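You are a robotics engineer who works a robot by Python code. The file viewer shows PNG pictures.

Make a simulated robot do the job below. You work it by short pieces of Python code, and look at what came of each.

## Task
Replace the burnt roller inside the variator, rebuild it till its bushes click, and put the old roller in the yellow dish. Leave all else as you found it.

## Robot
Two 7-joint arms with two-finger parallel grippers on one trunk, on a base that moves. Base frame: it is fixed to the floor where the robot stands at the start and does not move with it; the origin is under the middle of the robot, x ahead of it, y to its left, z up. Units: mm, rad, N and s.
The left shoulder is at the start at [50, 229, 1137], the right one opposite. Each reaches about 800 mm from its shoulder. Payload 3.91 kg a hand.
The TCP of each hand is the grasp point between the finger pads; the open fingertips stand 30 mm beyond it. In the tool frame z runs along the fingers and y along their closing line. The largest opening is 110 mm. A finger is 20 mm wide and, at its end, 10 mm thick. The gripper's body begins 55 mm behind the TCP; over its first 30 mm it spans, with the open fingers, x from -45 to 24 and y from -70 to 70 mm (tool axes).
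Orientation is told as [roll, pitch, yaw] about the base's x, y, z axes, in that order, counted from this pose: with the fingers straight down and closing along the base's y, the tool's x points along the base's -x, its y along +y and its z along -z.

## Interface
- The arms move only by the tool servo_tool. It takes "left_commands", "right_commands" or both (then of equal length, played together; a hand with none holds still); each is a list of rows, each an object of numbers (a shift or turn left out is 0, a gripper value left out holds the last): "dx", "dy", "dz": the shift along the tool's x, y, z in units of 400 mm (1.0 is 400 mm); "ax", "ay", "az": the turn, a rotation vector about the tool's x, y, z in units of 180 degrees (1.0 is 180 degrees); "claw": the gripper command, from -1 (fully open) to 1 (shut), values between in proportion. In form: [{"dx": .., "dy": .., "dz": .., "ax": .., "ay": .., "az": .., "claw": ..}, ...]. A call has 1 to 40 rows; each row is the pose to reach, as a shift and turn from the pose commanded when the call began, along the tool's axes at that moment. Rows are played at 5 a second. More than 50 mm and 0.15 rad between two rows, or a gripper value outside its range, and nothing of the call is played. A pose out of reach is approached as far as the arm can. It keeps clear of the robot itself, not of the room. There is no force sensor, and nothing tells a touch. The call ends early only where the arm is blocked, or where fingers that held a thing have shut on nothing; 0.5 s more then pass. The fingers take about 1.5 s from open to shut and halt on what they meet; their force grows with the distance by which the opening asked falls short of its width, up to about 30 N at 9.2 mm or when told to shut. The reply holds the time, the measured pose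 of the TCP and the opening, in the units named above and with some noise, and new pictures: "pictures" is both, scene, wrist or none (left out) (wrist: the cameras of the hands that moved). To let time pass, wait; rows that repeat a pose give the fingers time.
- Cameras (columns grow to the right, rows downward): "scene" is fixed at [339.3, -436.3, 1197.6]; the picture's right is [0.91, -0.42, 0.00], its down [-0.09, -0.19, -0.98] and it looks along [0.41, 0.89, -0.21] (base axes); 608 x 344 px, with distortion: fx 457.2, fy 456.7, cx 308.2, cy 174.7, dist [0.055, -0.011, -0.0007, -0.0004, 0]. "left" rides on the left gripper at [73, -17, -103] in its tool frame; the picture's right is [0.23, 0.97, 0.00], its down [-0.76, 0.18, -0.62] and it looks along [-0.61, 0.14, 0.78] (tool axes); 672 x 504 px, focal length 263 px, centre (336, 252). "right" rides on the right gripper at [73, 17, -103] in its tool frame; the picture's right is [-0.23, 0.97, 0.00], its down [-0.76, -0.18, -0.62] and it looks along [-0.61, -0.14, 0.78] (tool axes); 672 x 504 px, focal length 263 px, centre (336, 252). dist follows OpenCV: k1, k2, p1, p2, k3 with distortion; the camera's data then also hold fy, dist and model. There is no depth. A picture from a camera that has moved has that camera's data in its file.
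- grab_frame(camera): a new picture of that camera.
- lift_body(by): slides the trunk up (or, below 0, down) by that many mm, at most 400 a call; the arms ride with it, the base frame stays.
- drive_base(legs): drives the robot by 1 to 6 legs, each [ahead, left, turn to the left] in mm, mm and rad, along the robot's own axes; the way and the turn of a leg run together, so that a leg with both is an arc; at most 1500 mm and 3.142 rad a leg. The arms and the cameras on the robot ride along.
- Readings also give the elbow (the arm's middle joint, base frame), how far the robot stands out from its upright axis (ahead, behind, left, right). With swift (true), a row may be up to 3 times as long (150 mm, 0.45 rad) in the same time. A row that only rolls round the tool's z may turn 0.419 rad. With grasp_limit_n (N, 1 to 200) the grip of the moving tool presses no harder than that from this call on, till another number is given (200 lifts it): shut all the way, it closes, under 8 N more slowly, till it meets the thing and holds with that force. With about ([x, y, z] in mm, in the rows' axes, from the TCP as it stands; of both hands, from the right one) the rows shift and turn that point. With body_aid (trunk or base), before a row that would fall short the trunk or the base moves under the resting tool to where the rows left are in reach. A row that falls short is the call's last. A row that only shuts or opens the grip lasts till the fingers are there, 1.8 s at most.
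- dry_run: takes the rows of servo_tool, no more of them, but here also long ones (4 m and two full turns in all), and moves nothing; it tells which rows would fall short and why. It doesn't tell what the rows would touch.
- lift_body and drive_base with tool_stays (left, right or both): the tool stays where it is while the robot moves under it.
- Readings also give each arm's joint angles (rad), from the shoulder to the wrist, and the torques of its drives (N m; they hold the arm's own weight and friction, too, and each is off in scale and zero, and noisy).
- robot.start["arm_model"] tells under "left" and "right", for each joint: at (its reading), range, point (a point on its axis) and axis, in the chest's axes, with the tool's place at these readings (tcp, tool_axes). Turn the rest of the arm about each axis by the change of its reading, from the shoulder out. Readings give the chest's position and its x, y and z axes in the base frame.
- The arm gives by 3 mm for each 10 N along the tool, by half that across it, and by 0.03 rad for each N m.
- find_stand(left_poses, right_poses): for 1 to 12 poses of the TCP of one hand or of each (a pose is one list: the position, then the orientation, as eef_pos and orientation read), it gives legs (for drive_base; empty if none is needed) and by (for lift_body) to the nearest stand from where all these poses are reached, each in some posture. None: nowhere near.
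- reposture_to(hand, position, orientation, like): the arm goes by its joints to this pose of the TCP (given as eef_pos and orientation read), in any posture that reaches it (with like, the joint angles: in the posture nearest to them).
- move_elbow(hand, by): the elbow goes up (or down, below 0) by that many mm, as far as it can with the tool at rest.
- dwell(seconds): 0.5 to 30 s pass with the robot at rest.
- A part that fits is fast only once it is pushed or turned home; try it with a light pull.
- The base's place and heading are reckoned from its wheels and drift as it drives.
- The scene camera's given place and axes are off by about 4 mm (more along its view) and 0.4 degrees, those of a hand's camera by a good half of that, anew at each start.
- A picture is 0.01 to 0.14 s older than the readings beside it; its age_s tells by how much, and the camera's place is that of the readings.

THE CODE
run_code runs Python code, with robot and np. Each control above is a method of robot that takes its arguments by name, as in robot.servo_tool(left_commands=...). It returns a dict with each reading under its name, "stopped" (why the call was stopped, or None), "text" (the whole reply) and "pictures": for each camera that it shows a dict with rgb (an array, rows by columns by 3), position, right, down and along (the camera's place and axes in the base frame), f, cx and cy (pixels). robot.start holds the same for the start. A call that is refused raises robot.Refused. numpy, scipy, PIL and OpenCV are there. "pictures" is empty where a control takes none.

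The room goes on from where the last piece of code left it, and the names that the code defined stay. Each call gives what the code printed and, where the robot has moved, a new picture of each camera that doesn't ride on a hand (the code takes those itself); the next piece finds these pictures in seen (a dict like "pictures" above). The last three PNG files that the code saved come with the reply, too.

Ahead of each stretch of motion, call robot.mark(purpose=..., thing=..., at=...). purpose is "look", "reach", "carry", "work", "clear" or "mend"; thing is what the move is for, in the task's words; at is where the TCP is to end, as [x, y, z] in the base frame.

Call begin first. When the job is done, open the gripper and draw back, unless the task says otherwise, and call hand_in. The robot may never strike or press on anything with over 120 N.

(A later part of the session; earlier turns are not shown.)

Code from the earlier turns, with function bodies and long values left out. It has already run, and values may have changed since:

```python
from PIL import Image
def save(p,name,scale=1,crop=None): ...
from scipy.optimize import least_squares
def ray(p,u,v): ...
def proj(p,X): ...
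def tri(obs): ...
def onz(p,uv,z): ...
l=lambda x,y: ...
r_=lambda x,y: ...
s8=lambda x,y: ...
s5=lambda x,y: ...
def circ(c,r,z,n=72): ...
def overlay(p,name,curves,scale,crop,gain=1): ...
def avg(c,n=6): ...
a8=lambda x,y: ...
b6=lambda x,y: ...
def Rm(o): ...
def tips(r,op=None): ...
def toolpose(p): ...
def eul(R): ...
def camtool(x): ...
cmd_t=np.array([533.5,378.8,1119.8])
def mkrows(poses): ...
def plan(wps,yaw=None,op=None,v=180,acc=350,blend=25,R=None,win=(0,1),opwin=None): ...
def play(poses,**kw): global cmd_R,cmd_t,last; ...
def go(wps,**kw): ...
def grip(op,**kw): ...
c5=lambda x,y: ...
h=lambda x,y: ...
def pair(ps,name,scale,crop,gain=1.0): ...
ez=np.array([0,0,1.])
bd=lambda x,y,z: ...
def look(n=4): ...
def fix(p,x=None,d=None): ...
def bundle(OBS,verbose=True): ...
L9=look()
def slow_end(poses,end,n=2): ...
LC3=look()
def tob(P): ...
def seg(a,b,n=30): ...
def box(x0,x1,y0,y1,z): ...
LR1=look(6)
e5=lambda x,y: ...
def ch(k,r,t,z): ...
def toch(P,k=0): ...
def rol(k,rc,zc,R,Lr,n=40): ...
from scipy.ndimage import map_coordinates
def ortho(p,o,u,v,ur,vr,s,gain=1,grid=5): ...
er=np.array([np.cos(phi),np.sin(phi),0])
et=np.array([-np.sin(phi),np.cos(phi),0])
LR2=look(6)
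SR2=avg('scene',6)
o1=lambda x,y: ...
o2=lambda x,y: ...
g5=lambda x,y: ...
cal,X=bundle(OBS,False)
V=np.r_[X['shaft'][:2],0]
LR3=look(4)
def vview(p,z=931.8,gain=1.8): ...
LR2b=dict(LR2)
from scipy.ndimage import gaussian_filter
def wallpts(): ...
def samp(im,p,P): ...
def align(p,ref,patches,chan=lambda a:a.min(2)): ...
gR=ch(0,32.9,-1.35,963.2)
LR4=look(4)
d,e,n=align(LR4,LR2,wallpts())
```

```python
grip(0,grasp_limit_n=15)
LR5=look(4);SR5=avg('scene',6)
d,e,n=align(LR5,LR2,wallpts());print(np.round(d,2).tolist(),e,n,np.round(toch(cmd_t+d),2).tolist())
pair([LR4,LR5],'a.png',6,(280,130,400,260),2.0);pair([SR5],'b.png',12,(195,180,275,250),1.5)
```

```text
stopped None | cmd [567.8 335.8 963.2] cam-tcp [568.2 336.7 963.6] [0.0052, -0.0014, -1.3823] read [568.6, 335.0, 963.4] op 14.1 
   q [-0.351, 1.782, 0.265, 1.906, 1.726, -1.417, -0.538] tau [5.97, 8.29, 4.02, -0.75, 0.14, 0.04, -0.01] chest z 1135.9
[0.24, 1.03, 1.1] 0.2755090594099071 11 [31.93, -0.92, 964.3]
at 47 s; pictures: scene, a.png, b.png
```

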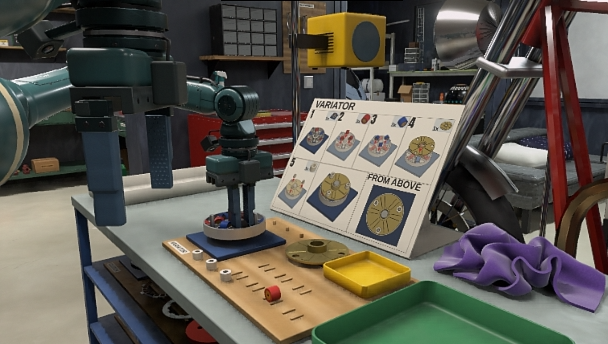

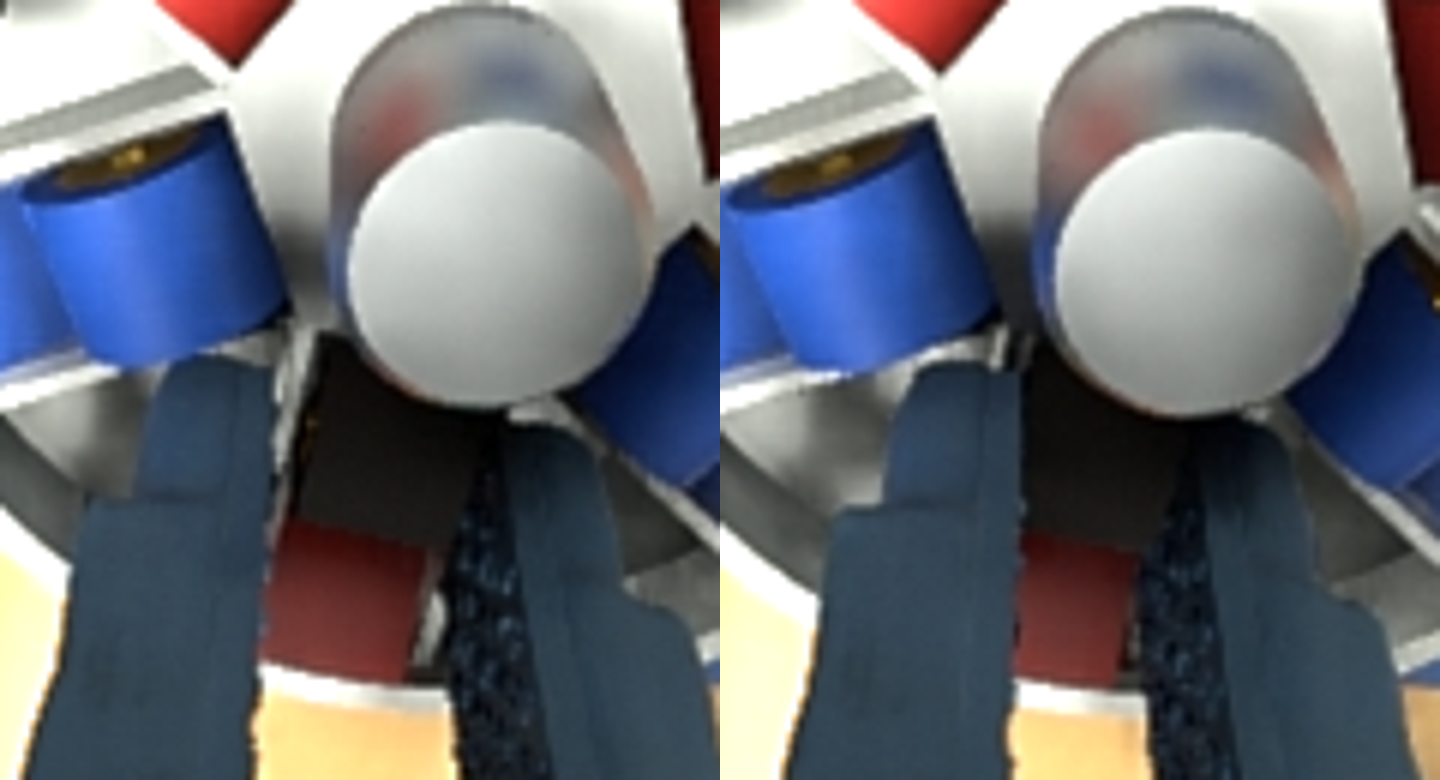

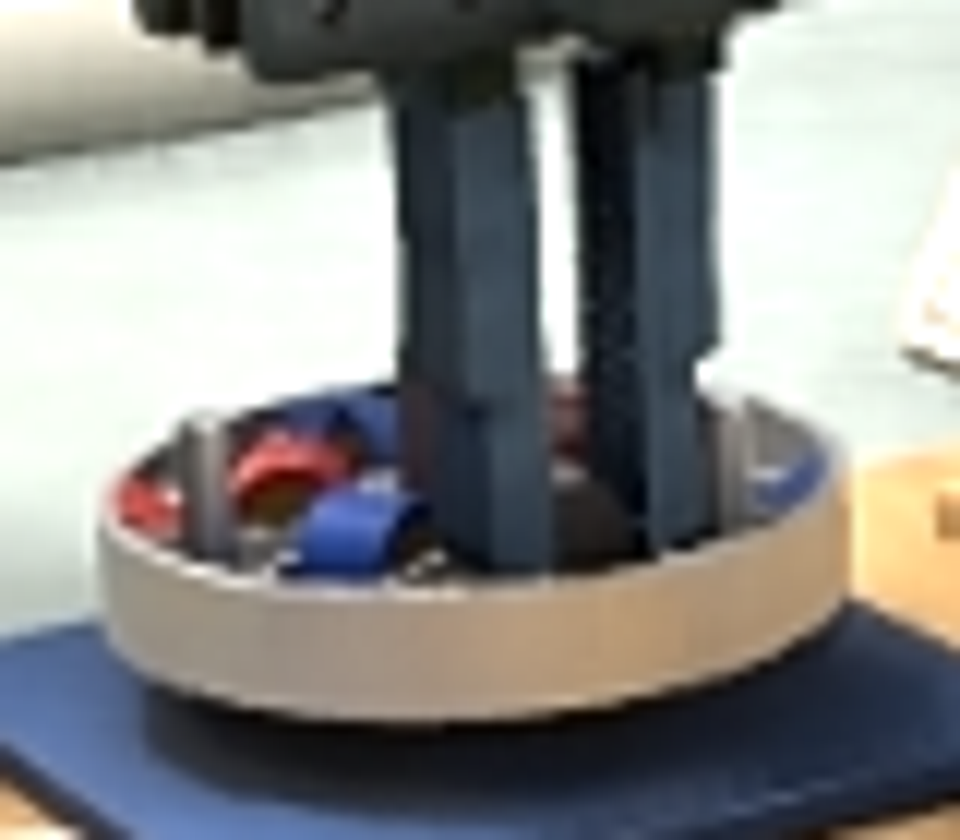

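```python
dish=np.array([697.,116.5,0])
robot.mark(purpose="carry",thing="burnt roller",at=[697,116.5,938])
go([ch(0,33,-1.2,1003)],v=40,acc=70)
LR6=look(4);SR6=avg('scene',6)
d,e,n=align(LR6,LR2,wallpts());print(np.round(d,2).tolist(),e,n,np.round(toch(cmd_t+d),2).tolist())
pair([LR5,LR6],'a.png',6,(280,130,400,260),2.0);pair([SR6],'b.png',12,(195,175,275,245),1.5)
```

```text
stopped None | cmd [ 568.   335.7 1003. ] cam-tcp [ 568.7  336.4 1002.3] [0.0036, -0.0014, -1.3831] read [567.8, 334.7, 1003.3] op 14.1 
   q [-0.272, 1.801, 0.291, 1.892, 1.784, -1.511, -0.546] tau [7.49, 9.09, 5.34, -1.39, 0.08, -0.1, 0.05] chest z 1135.9
[-0.0, 0.48, -0.61] 0.18303888624876677 11 [32.53, -1.11, 1002.39]
at 49 s; pictures: scene, a.png, b.png
```

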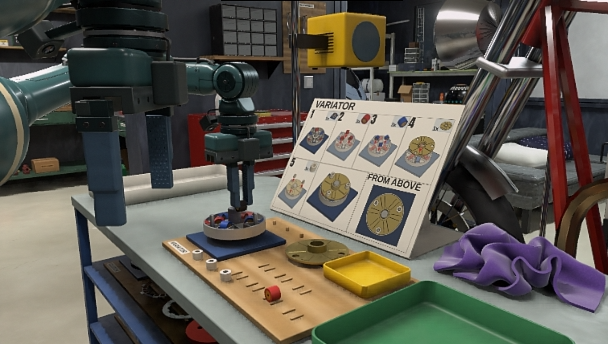

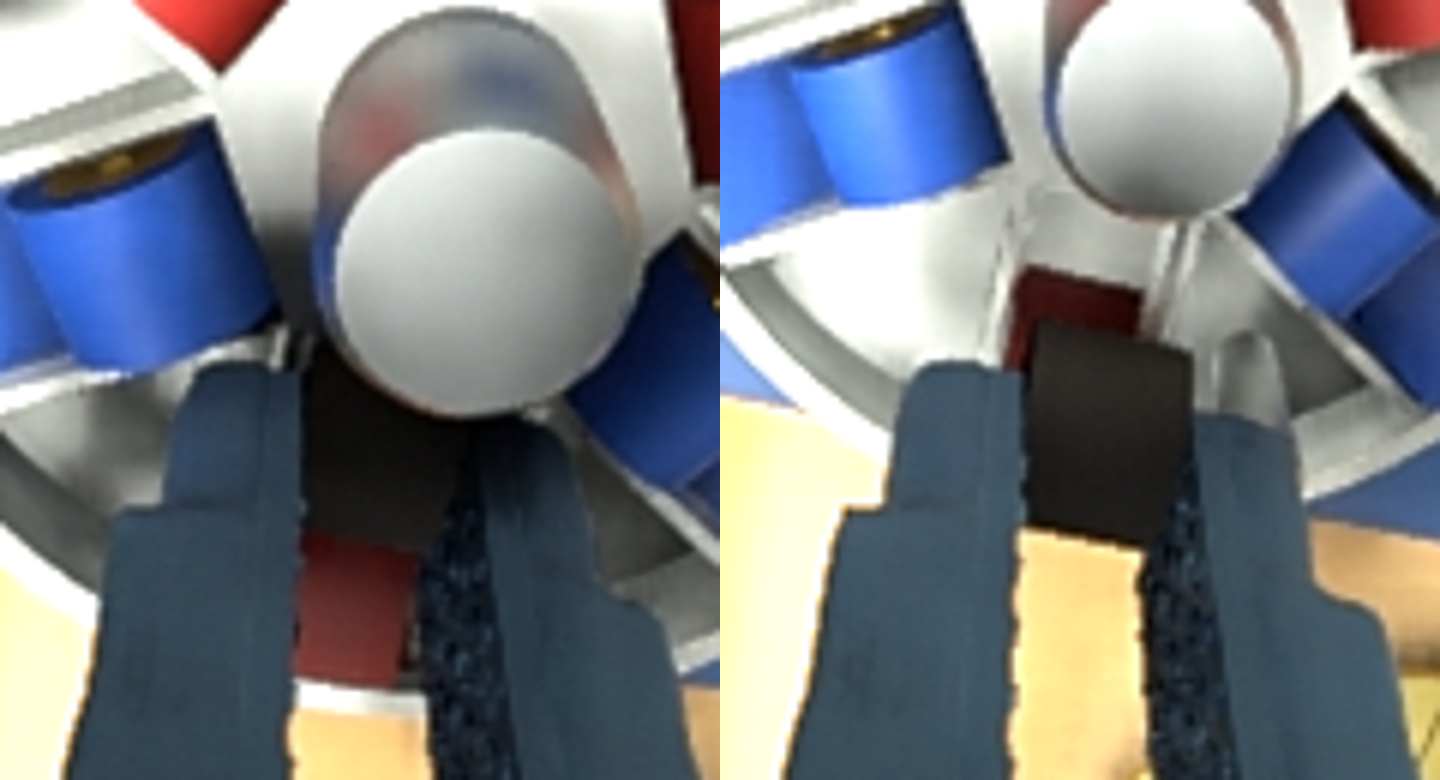

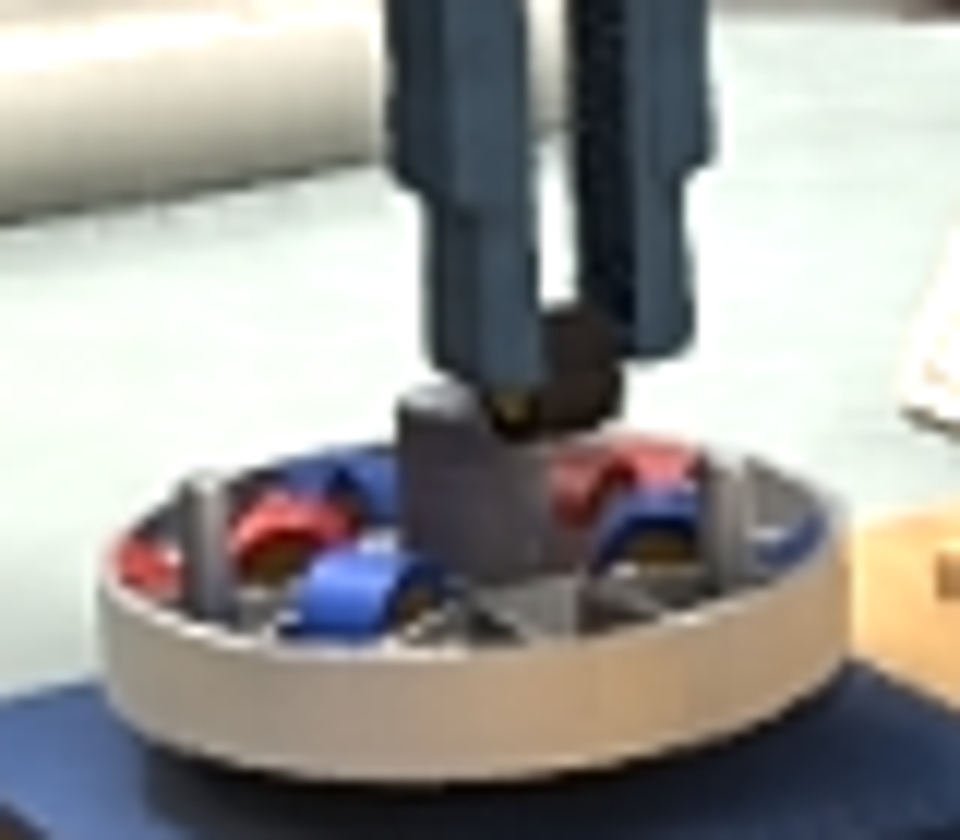

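```python
def roller_in_tool(e1,e2,R=9.5):
    ct=camtool(cal);A_=[]
    for e in (e1,e2):
        o,d=ray(ct,*e);A_.append(np.arctan2(d[0],d[2]))
    m=np.mean(A_);D=R/np.sin(abs(A_[0]-A_[1])/2)
    return np.round([o[0]+D*np.sin(m),o[2]+D*np.cos(m)],2).tolist(),'x at z=34.6: %.2f'%(o[0]+(34.6-o[2])*np.tan(m))
print(roller_in_tool((280+390/6,130+335/6),(280+360/6,130+536/6)))
pD=dish+[0,0,939]
pp=slow_end(plan([dish+[0,0,998],pD+[0,0,4]],v=170,acc=280,blend=35),pD)
t=robot.dry_run(left_commands=mkrows(pp))['text'];print(t)
if 'every row' in t:
    play(pp)
    LD=look();SD=avg('scene',4)
    save(LD,'a.png',2);save(SD,'b.png',9,(300,220,420,305))
```

```text
([4.13, 32.32], 'x at z=34.6: 2.98')
left hand would fall short: row 10, 11, 12, 13, 14 (row 10: joint 1, 2 at its end (1 is at the shoulder); short by 18.0 mm and 0.0 rad; another posture of the arm reaches the last pose; with body_aid the robot looks for a place from which the rows are in reach)
at 49 s; pictures: scene
```

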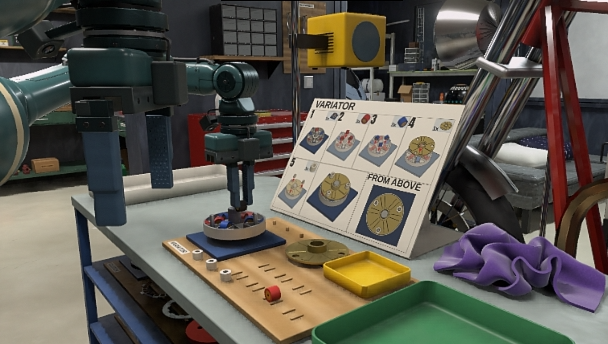

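```python
print(tob(dish),tob([642.3,155,0]),tob([754.5,77.9,0]))
def dry(pp): return robot.dry_run(left_commands=mkrows(pp))['text']
for bx,by in [(194,-345),(180,-345),(175,-340),(180,-355)]:
    print(bx,by,dry(plan([bd(bx,by,998),bd(bx,by,939)],blend=35)))
print('roller',dry(plan([bd(44.5,-331,998),bd(44.5,-331,935)],blend=35)))
```

```text
[ 194.2 -360.9    0. ] [ 147.5 -313.     0. ] [ 243.6 -409.4    0. ]
194 -345 left hand would fall short: row 10, 11 (row 10: joint 1, 2 at its end (1 is at the shoulder); short by 7.0 mm and 0.0 rad; another posture of the arm reaches the last pose; with body_aid the robot looks for a place from which the rows are in reach)
180 -345 every row is in reach
175 -340 every row is in reach
180 -355 left hand would fall short: row 10, 11 (row 10: joint 1, 2 at its end (1 is at the shoulder); short by 6.0 mm and 0.0 rad; another posture of the arm reaches the last pose; with body_aid the robot looks for a place from which the rows are in reach)
roller every row is in reach
at 49 s; pictures: scene
```

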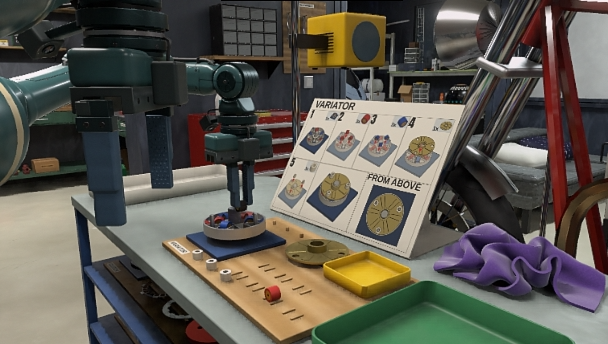

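```python
pD=bd(179,-341,938.5)
robot.mark(purpose="carry",thing="burnt roller",at=pD.tolist())
pp=slow_end(plan([bd(179,-341,995),pD+[0,0,4]],v=170,acc=280,blend=35),pD)
t=dry(pp);print(t)
if 'every row' in t:
    play(pp)
    LD=look();SD=avg('scene',4)
    save(LD,'a.png',2);save(SD,'b.png',9,(300,220,420,305))
```

```text
every row is in reach
stopped None | cmd [678.4 133.2 938.5] cam-tcp [679.7 132.6 937.6] [0.0026, -0.0016, -1.382] read [677.7, 132.2, 937.6] op 14.1 
   q [-1.122, 2.562, 0.686, 1.244, 2.171, -1.154, -0.559] tau [14.91, 1.38, 3.58, -3.15, 0.12, -0.05, -0.02] chest z 1135.9
at 52 s; pictures: scene, a.png, b.png
```

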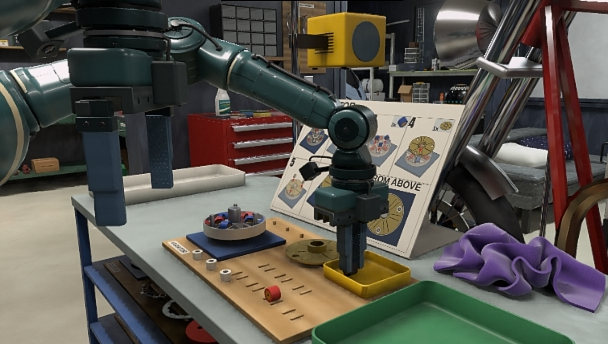

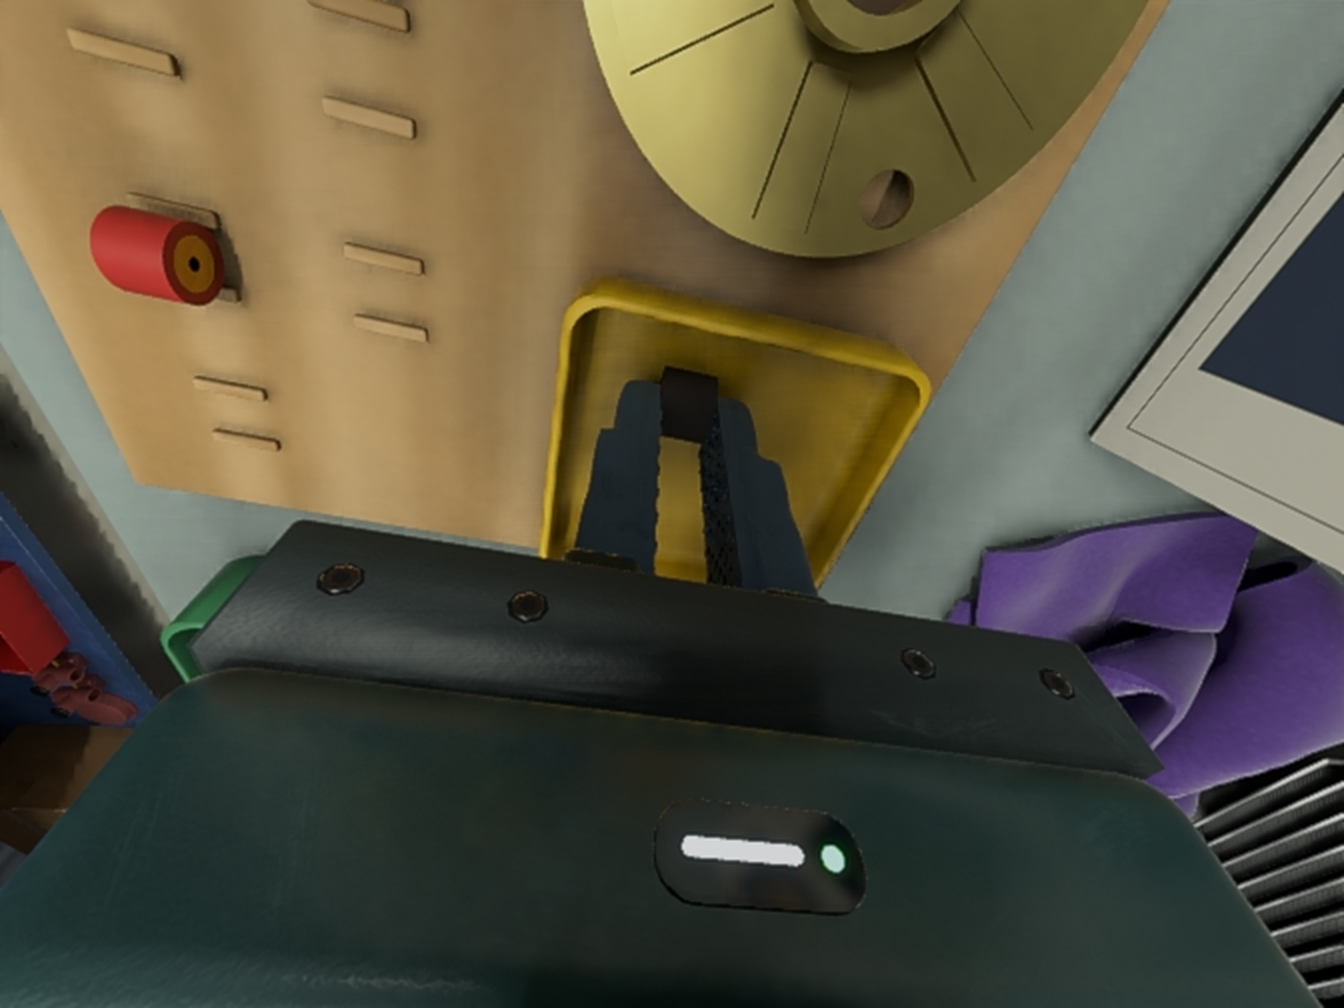

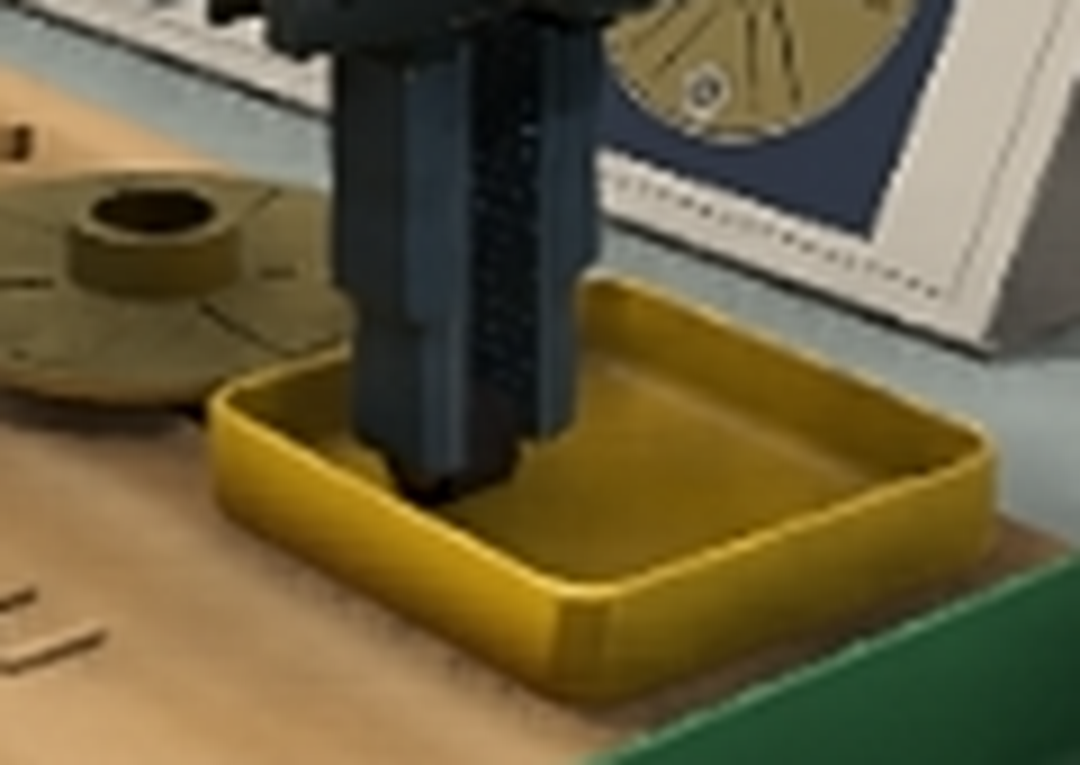

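```python
robot.mark(purpose="clear",thing="burnt roller",at=pD.tolist())
grip(26)
LD2=look()
pair([LD,LD2],'a.png',6,(290,160,390,250),2.0)
def rolb(bx,by,z,R=9.5,Lr=15,n=40):
    return np.array([bd(bx+s*Lr/2,by+R*np.cos(a),z+R*np.sin(a)) for s in (-1,1) for a in np.linspace(0,2*np.pi,n)]+[bd(bx+Lr/2,by,z)])
for z in (898,900,902): print(z,tob(onz(fix(LD),h(194.5,264),z)))
ims=[]
for p in (LD2,LR1,LC3,L9):
    f=fix(p);c=proj(f,bd(44.5,-327,900))[0].astype(int);print(c)
    overlay(f,'t.png',[rolb(44.5,-327,900)],6,(c[0]-50,c[1]-40,c[0]+50,c[1]+40));ims.append(np.array(Image.open('t.png')))
Image.fromarray(np.vstack([np.hstack(ims[:2]),np.hstack(ims[2:])])).save('b.png')
import os;os.remove('t.png')
```

```text
stopped None | cmd [678.4 133.2 938.5] cam-tcp [679.6 132.5 937.6] [0.0025, -0.0016, -1.3822] read [677.6, 132.1, 937.6] op 26.1 
   q [-1.122, 2.562, 0.686, 1.244, 2.171, -1.154, -0.559] tau [16.1, 0.5, 3.31, -2.74, 0.05, -0.04, 0.05] chest z 1135.9
898 [  48.5 -330.6  898. ]
900 [  50.1 -329.7  900. ]
902 [  51.6 -328.9  902. ]
[ 83 123]
[110 211]
[161 219]
[ 0 65]
at 53 s; pictures: scene, a.png, b.png
```

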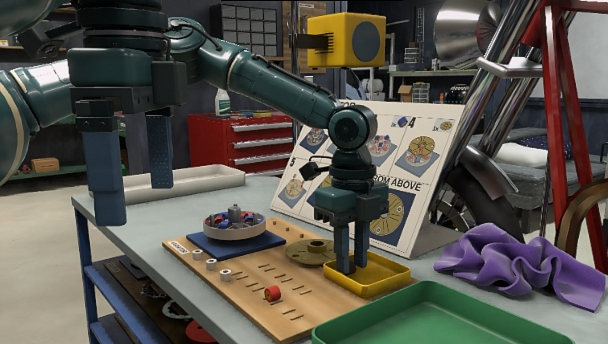

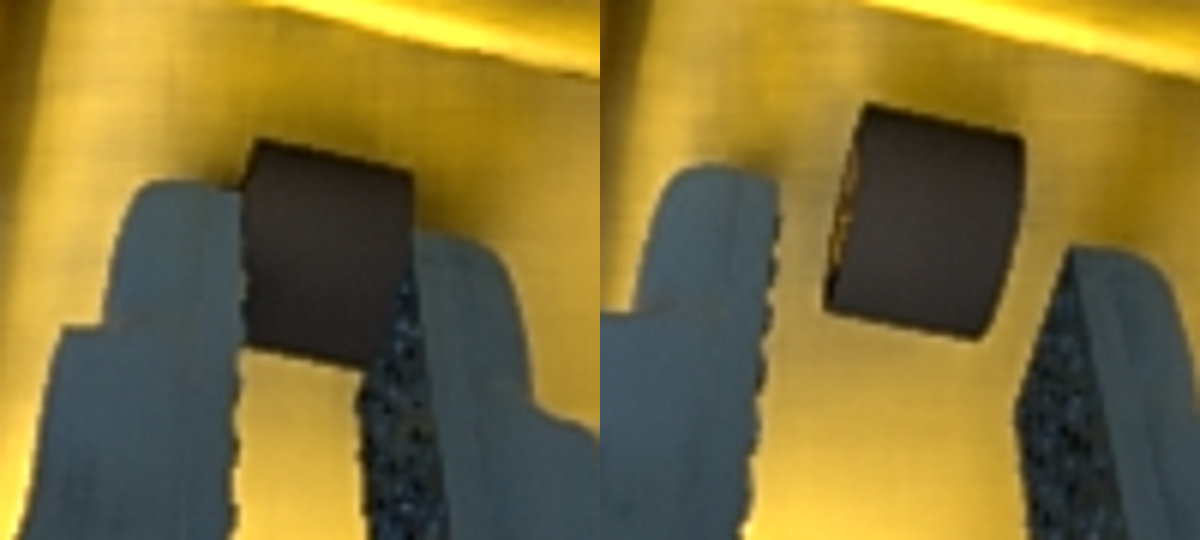

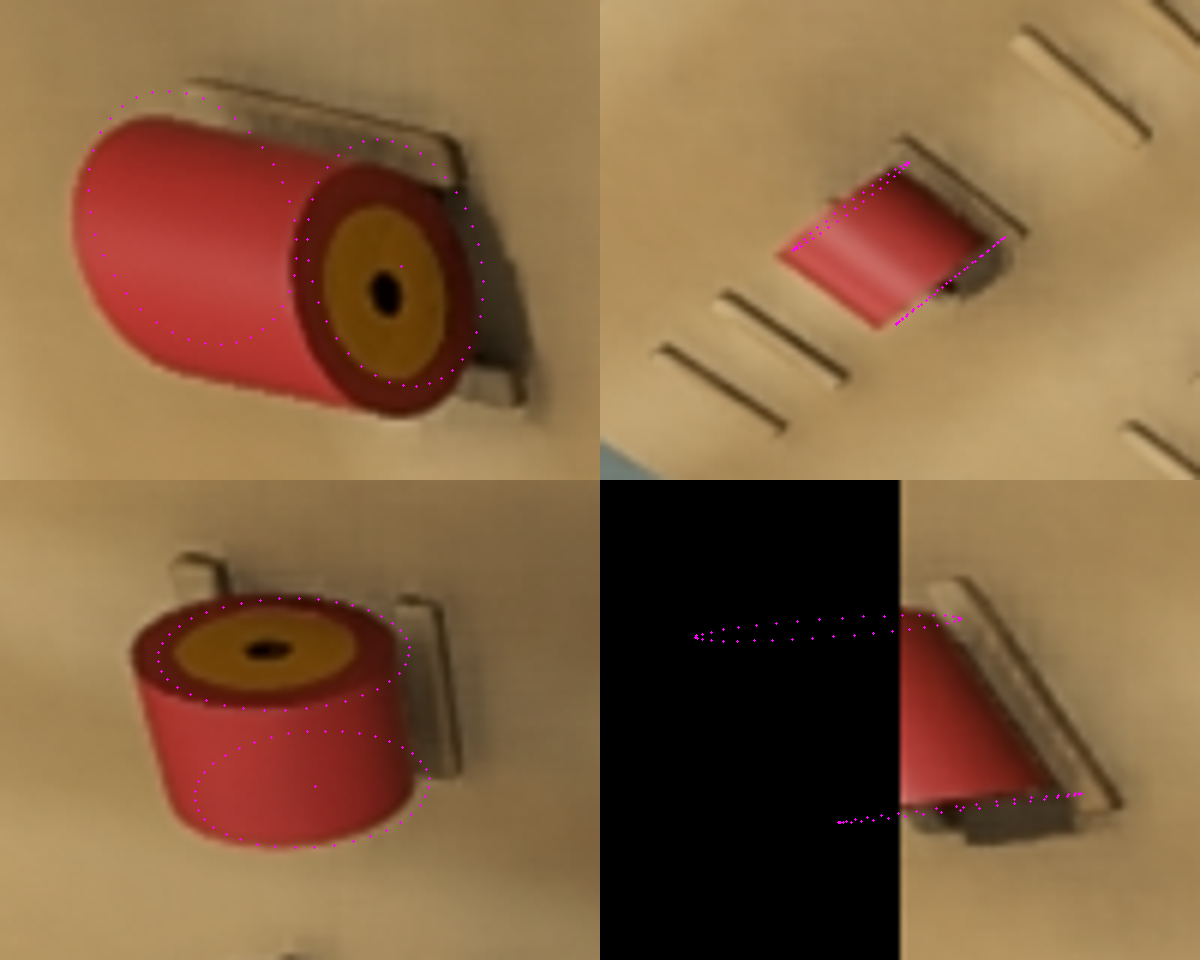

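```python
gN=bd(43.3,-332.3,936)
robot.mark(purpose="reach",thing="new roller",at=gN.tolist())
pp=plan([bd(178,-340,968),gN+[0,0,32],gN+[0,0,12]],v=150,acc=300,blend=18)
t=dry(pp);print(t)
if 'every row' in t:
    play(pp)
    LN=look()
    overlay(fix(LN),'a.png',[rolb(43.3,-329.3,901,10)],12,(295,165,390,250),1.6)
```

```text
every row is in reach
stopped None | cmd [543.4 116.8 948. ] cam-tcp [543.3 116.4 947.4] [0.0023, -0.0016, -1.3825] read [543.0, 114.4, 947.6] op 26.1 
   q [-0.906, 2.47, 0.674, 1.85, 1.995, -1.054, -0.094] tau [12.53, 1.07, 4.12, -2.08, 0.11, 0.01, 0.08] chest z 1135.7
at 55 s; pictures: scene, a.png
```

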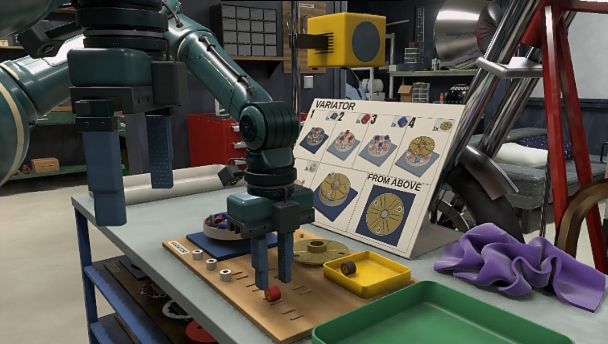

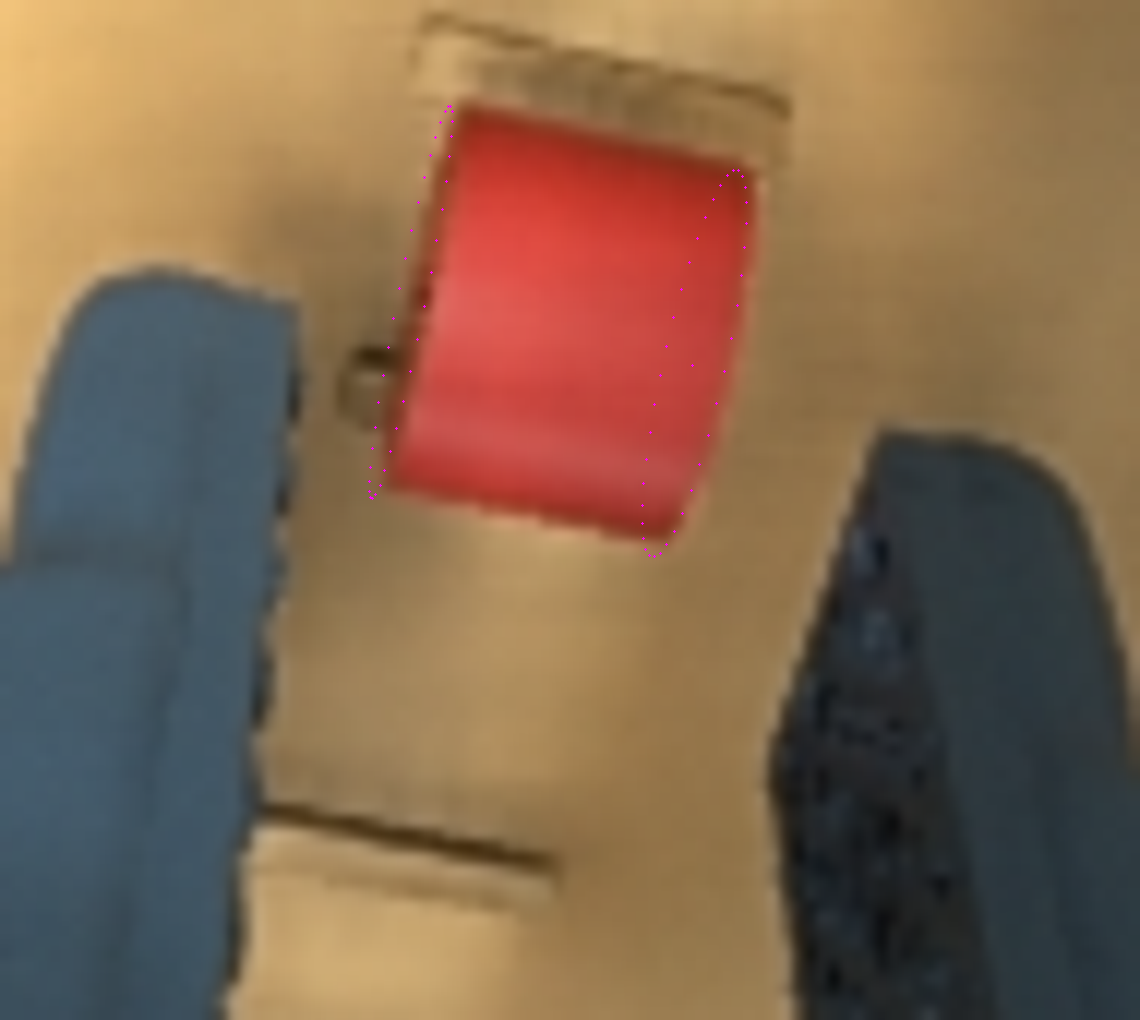

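```python
gN=bd(43.7,-332.2,935.5)
go([gN],v=30,acc=100)
grip(0)
LN1=look();SN1=avg('scene',6)
pair([LR6,LN1],'a.png',7,(295,165,390,250),1.8);pair([SN1],'b.png',14,(245,270,305,315),1.3)
```

```text
stopped None | cmd [543.8 117.  935.5] cam-tcp [543.6 116.  935. ] [0.0016, -0.0016, -1.3819] read [543.6, 114.7, 935.1] op 26.1 
   q [-0.934, 2.477, 0.665, 1.845, 1.976, -1.025, -0.087] tau [11.98, 1.24, 3.99, -2.28, 0.02, -0.02, -0.01] chest z 1135.7
stopped None | cmd [543.8 117.  935.5] cam-tcp [543.6 116.  935. ] [0.0018, -0.0016, -1.382] read [543.6, 114.6, 935.2] op 13.9 
   q [-0.934, 2.477, 0.665, 1.845, 1.976, -1.025, -0.087] tau [12.71, 0.74, 4.18, -1.71, 0.09, -0.01, 0.06] chest z 1135.7
at 57 s; pictures: scene, a.png, b.png
```

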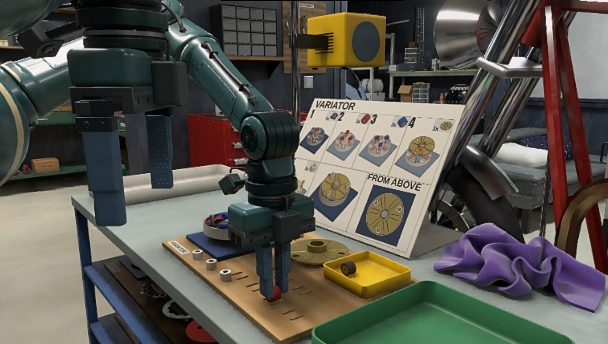

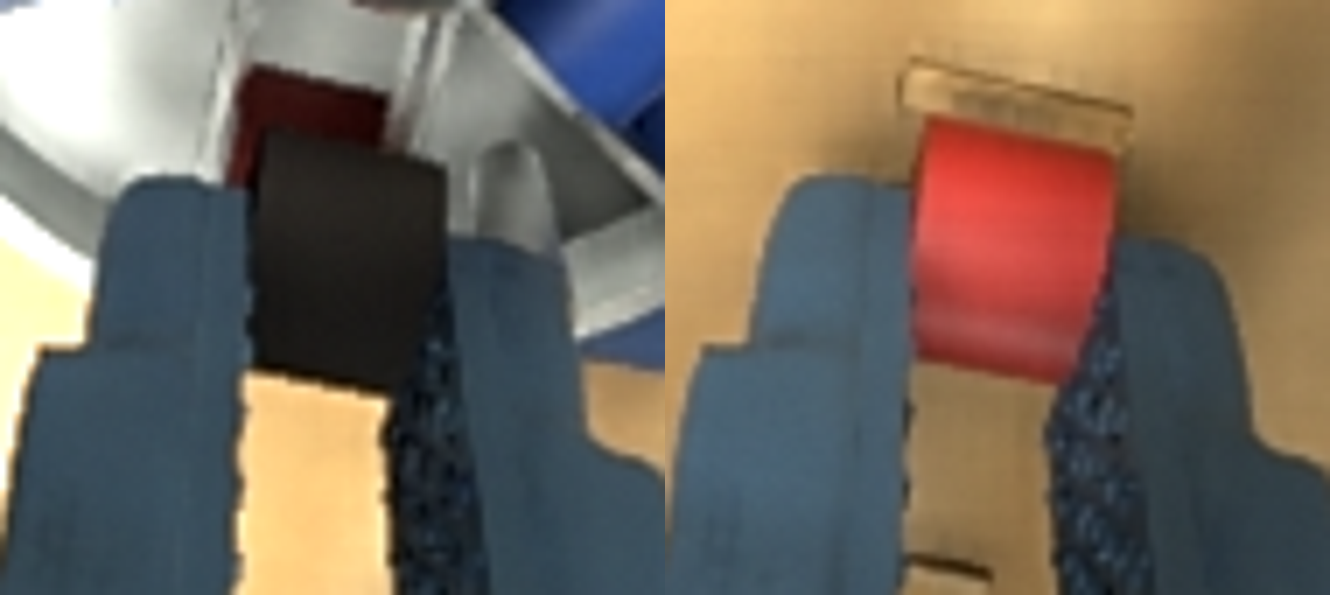

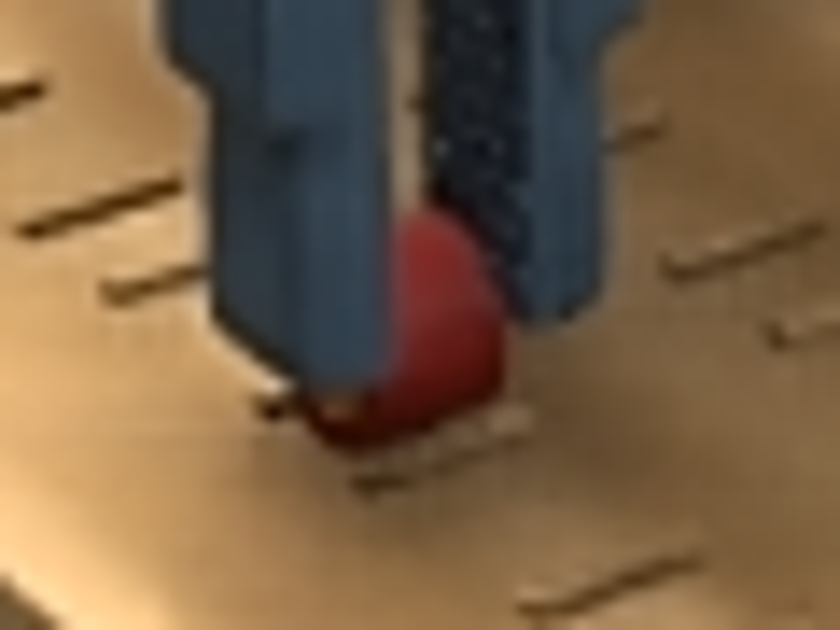

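```python
pN=ch(0,34.5,-1.0,964.5)
robot.mark(purpose="carry",thing="new roller",at=pN.tolist())
go([gN+[0,0,72],ch(0,34.5,-1.0,1008),ch(0,34.5,-1.0,986)],v=160,acc=250,blend=30)
LN2=look();SN2=avg('scene',6)
d,e,n=align(LN2,LR2,wallpts());print(np.round(d,2).tolist(),e,n,np.round(toch(cmd_t+d),2).tolist())
pair([LN1,LN2],'a.png',7,(295,150,390,250),1.8);pair([SR6,SN2],'b.png',9,(195,175,275,245),1.5)
```

```text
stopped None | cmd [568.5 334.3 986. ] cam-tcp [568.  334.4 984.9] [0.0035, -0.0017, -1.3833] read [568.2, 333.3, 986.8] op 13.9 
   q [-0.368, 1.77, 0.361, 1.897, 1.74, -1.496, -0.534] tau [7.46, 8.49, 5.39, -0.44, 0.0, 0.01, 0.04] chest z 1135.7
[0.48, 0.13, -0.37] 0.15457331394713603 11 [34.47, -0.51, 985.63]
at 60 s; pictures: scene, a.png, b.png
```

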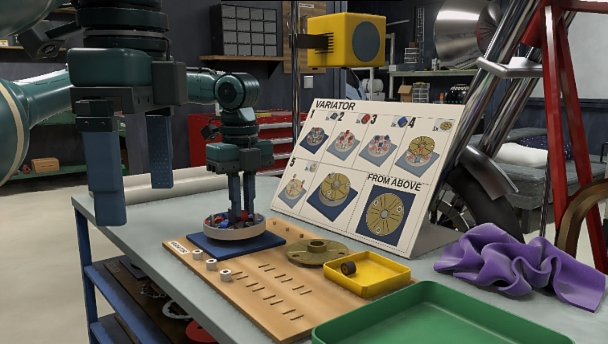

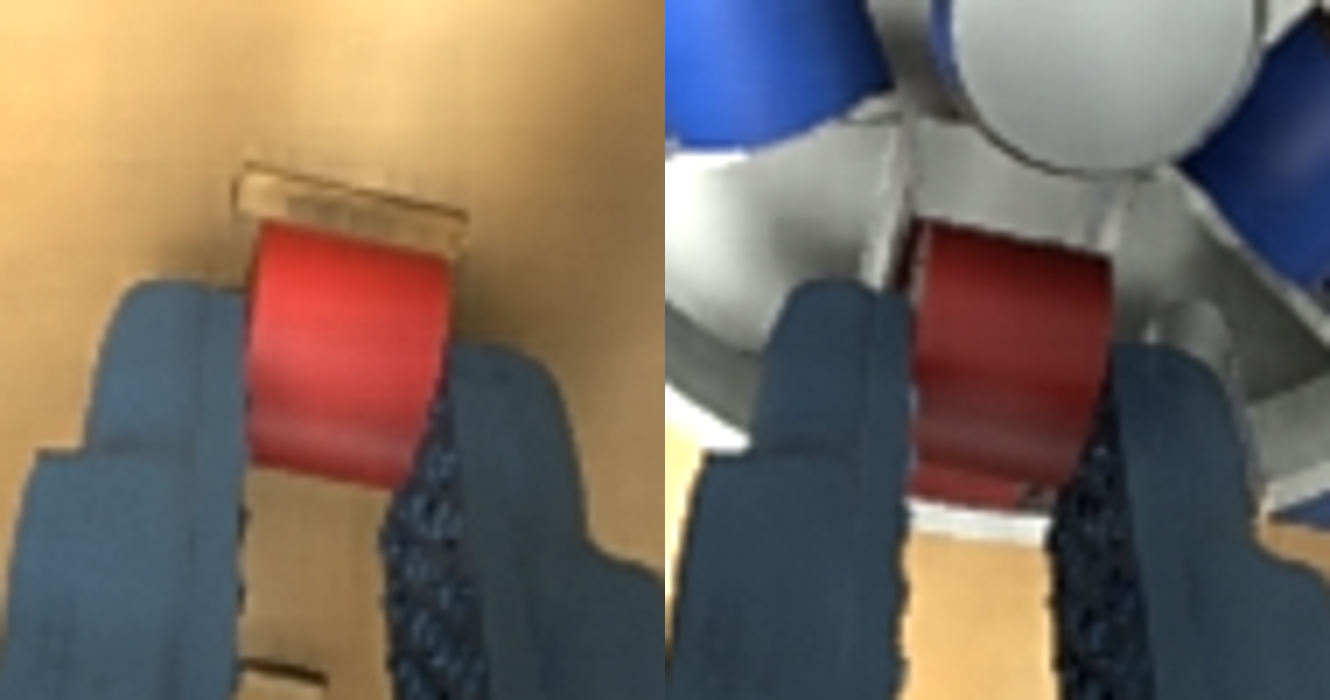

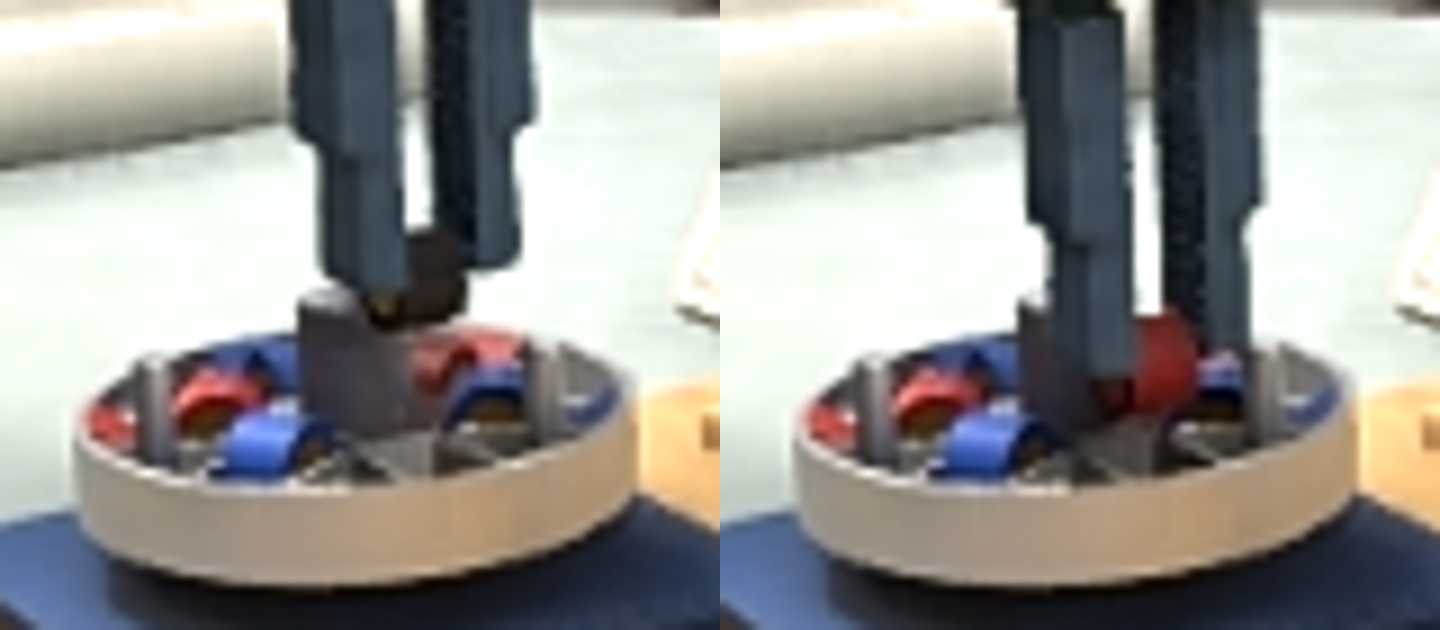

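```python
pN=ch(0,34.3,-1.0,965.2)
go([pN],v=20,acc=40)
LN3=look();SN3=avg('scene',6)
d,e,n=align(LN3,LR2,wallpts());print(np.round(d,2).tolist(),e,n,np.round(toch(cmd_t+d),2).tolist())
pair([LR5,LN3],'a.png',7,(295,150,390,250),1.8);pair([SR5,SN3],'b.png',9,(195,175,275,245),1.5)
```

```text
stopped None | cmd [568.4 334.5 965.2] cam-tcp [568.3 334.7 964. ] [0.0033, -0.0013, -1.3814] read [567.3, 333.2, 963.9] op 13.9 
   q [-0.403, 1.759, 0.339, 1.904, 1.71, -1.447, -0.531] tau [7.03, 8.15, 4.9, -0.09, 0.04, 0.05, 0.01] chest z 1135.7
[0.14, 0.99, 0.46] 0.29620056794557653 11 [33.36, -0.68, 965.66]
at 62 s; pictures: scene, a.png, b.png
```

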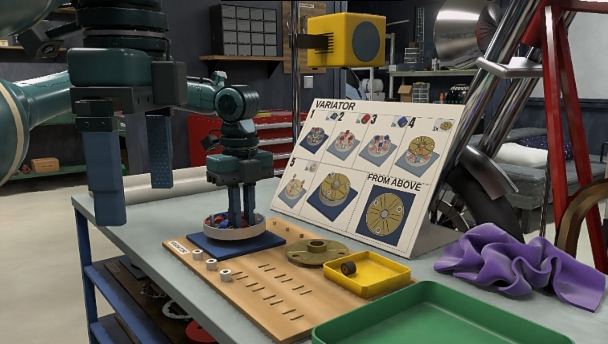

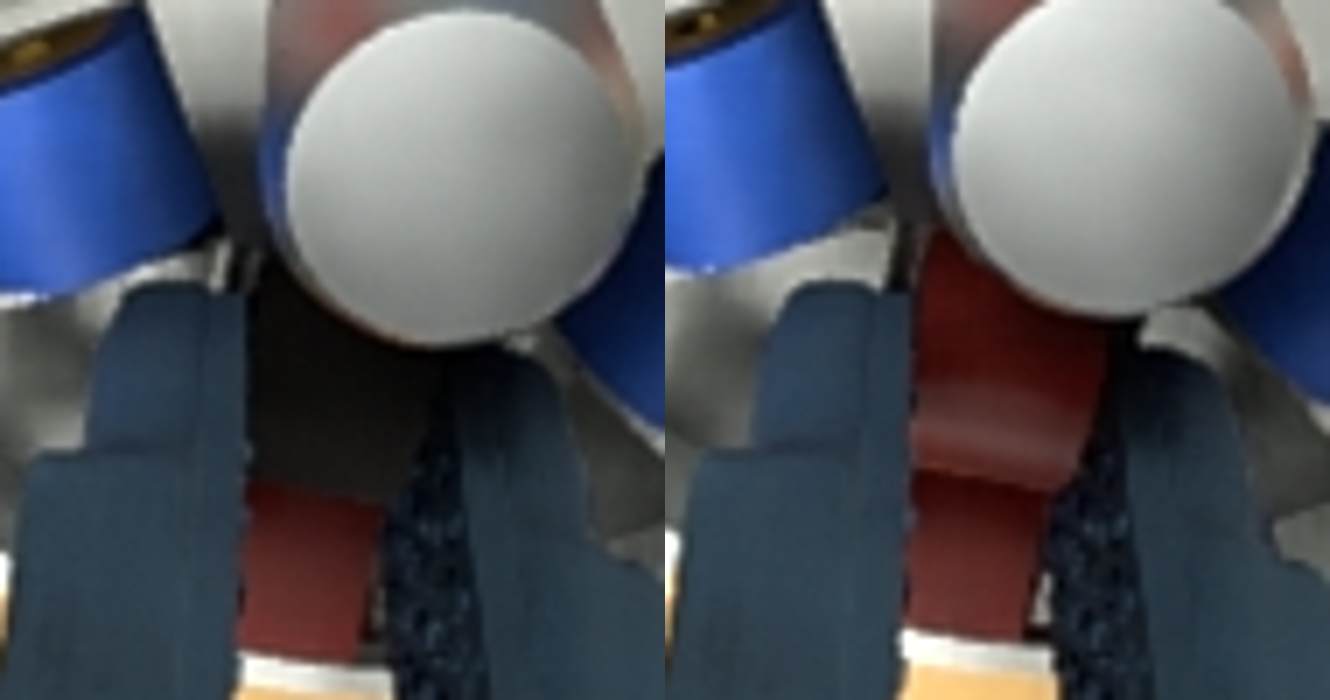

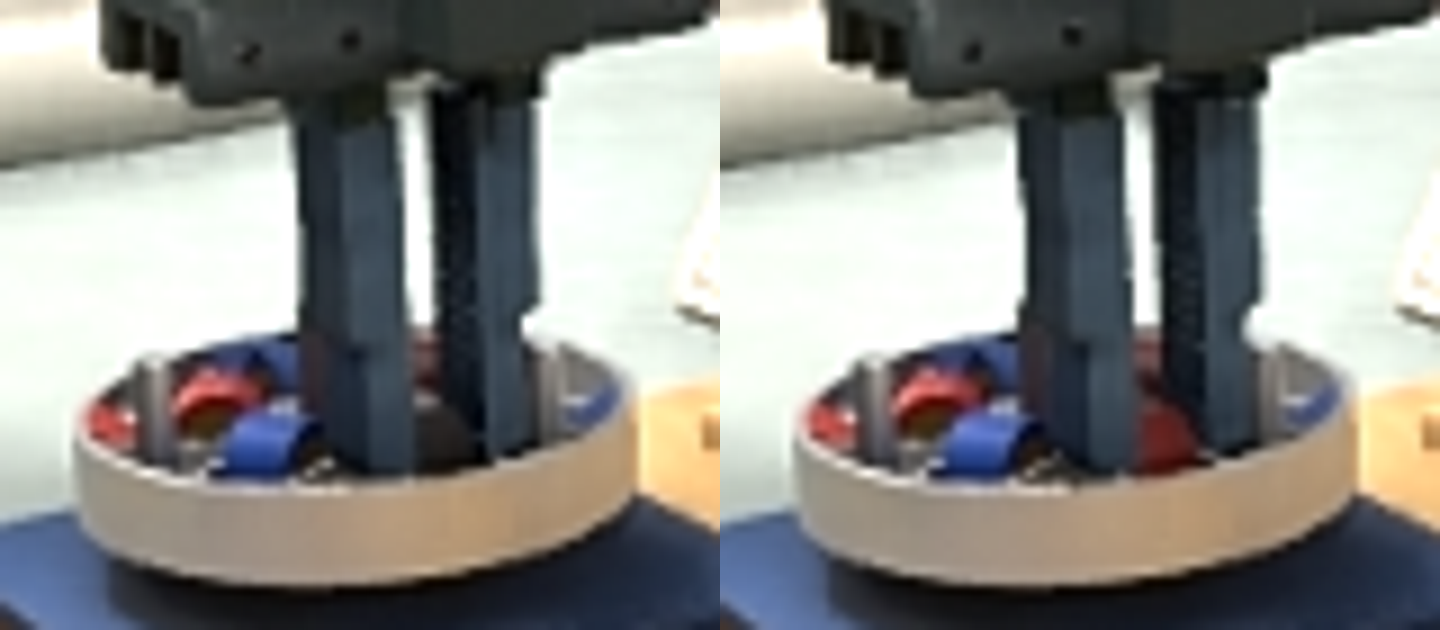

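```python
robot.mark(purpose="clear",thing="new roller",at=ch(0,34.3,-1.1,1000).tolist())
grip(17.4)
LN4=look()
pair([LN3,LN4],'a.png',7,(295,150,390,250),1.8)
```

```text
stopped None | cmd [568.4 334.5 965.2] cam-tcp [568.2 334.7 963.9] [0.0032, -0.001, -1.3815] read [567.1, 333.2, 963.9] op 17.3 
   q [-0.403, 1.759, 0.339, 1.904, 1.71, -1.447, -0.531] tau [7.74, 7.65, 5.06, -0.78, 0.05, -0.01, 0.0] chest z 1135.7
at 63 s; pictures: scene, a.png
```

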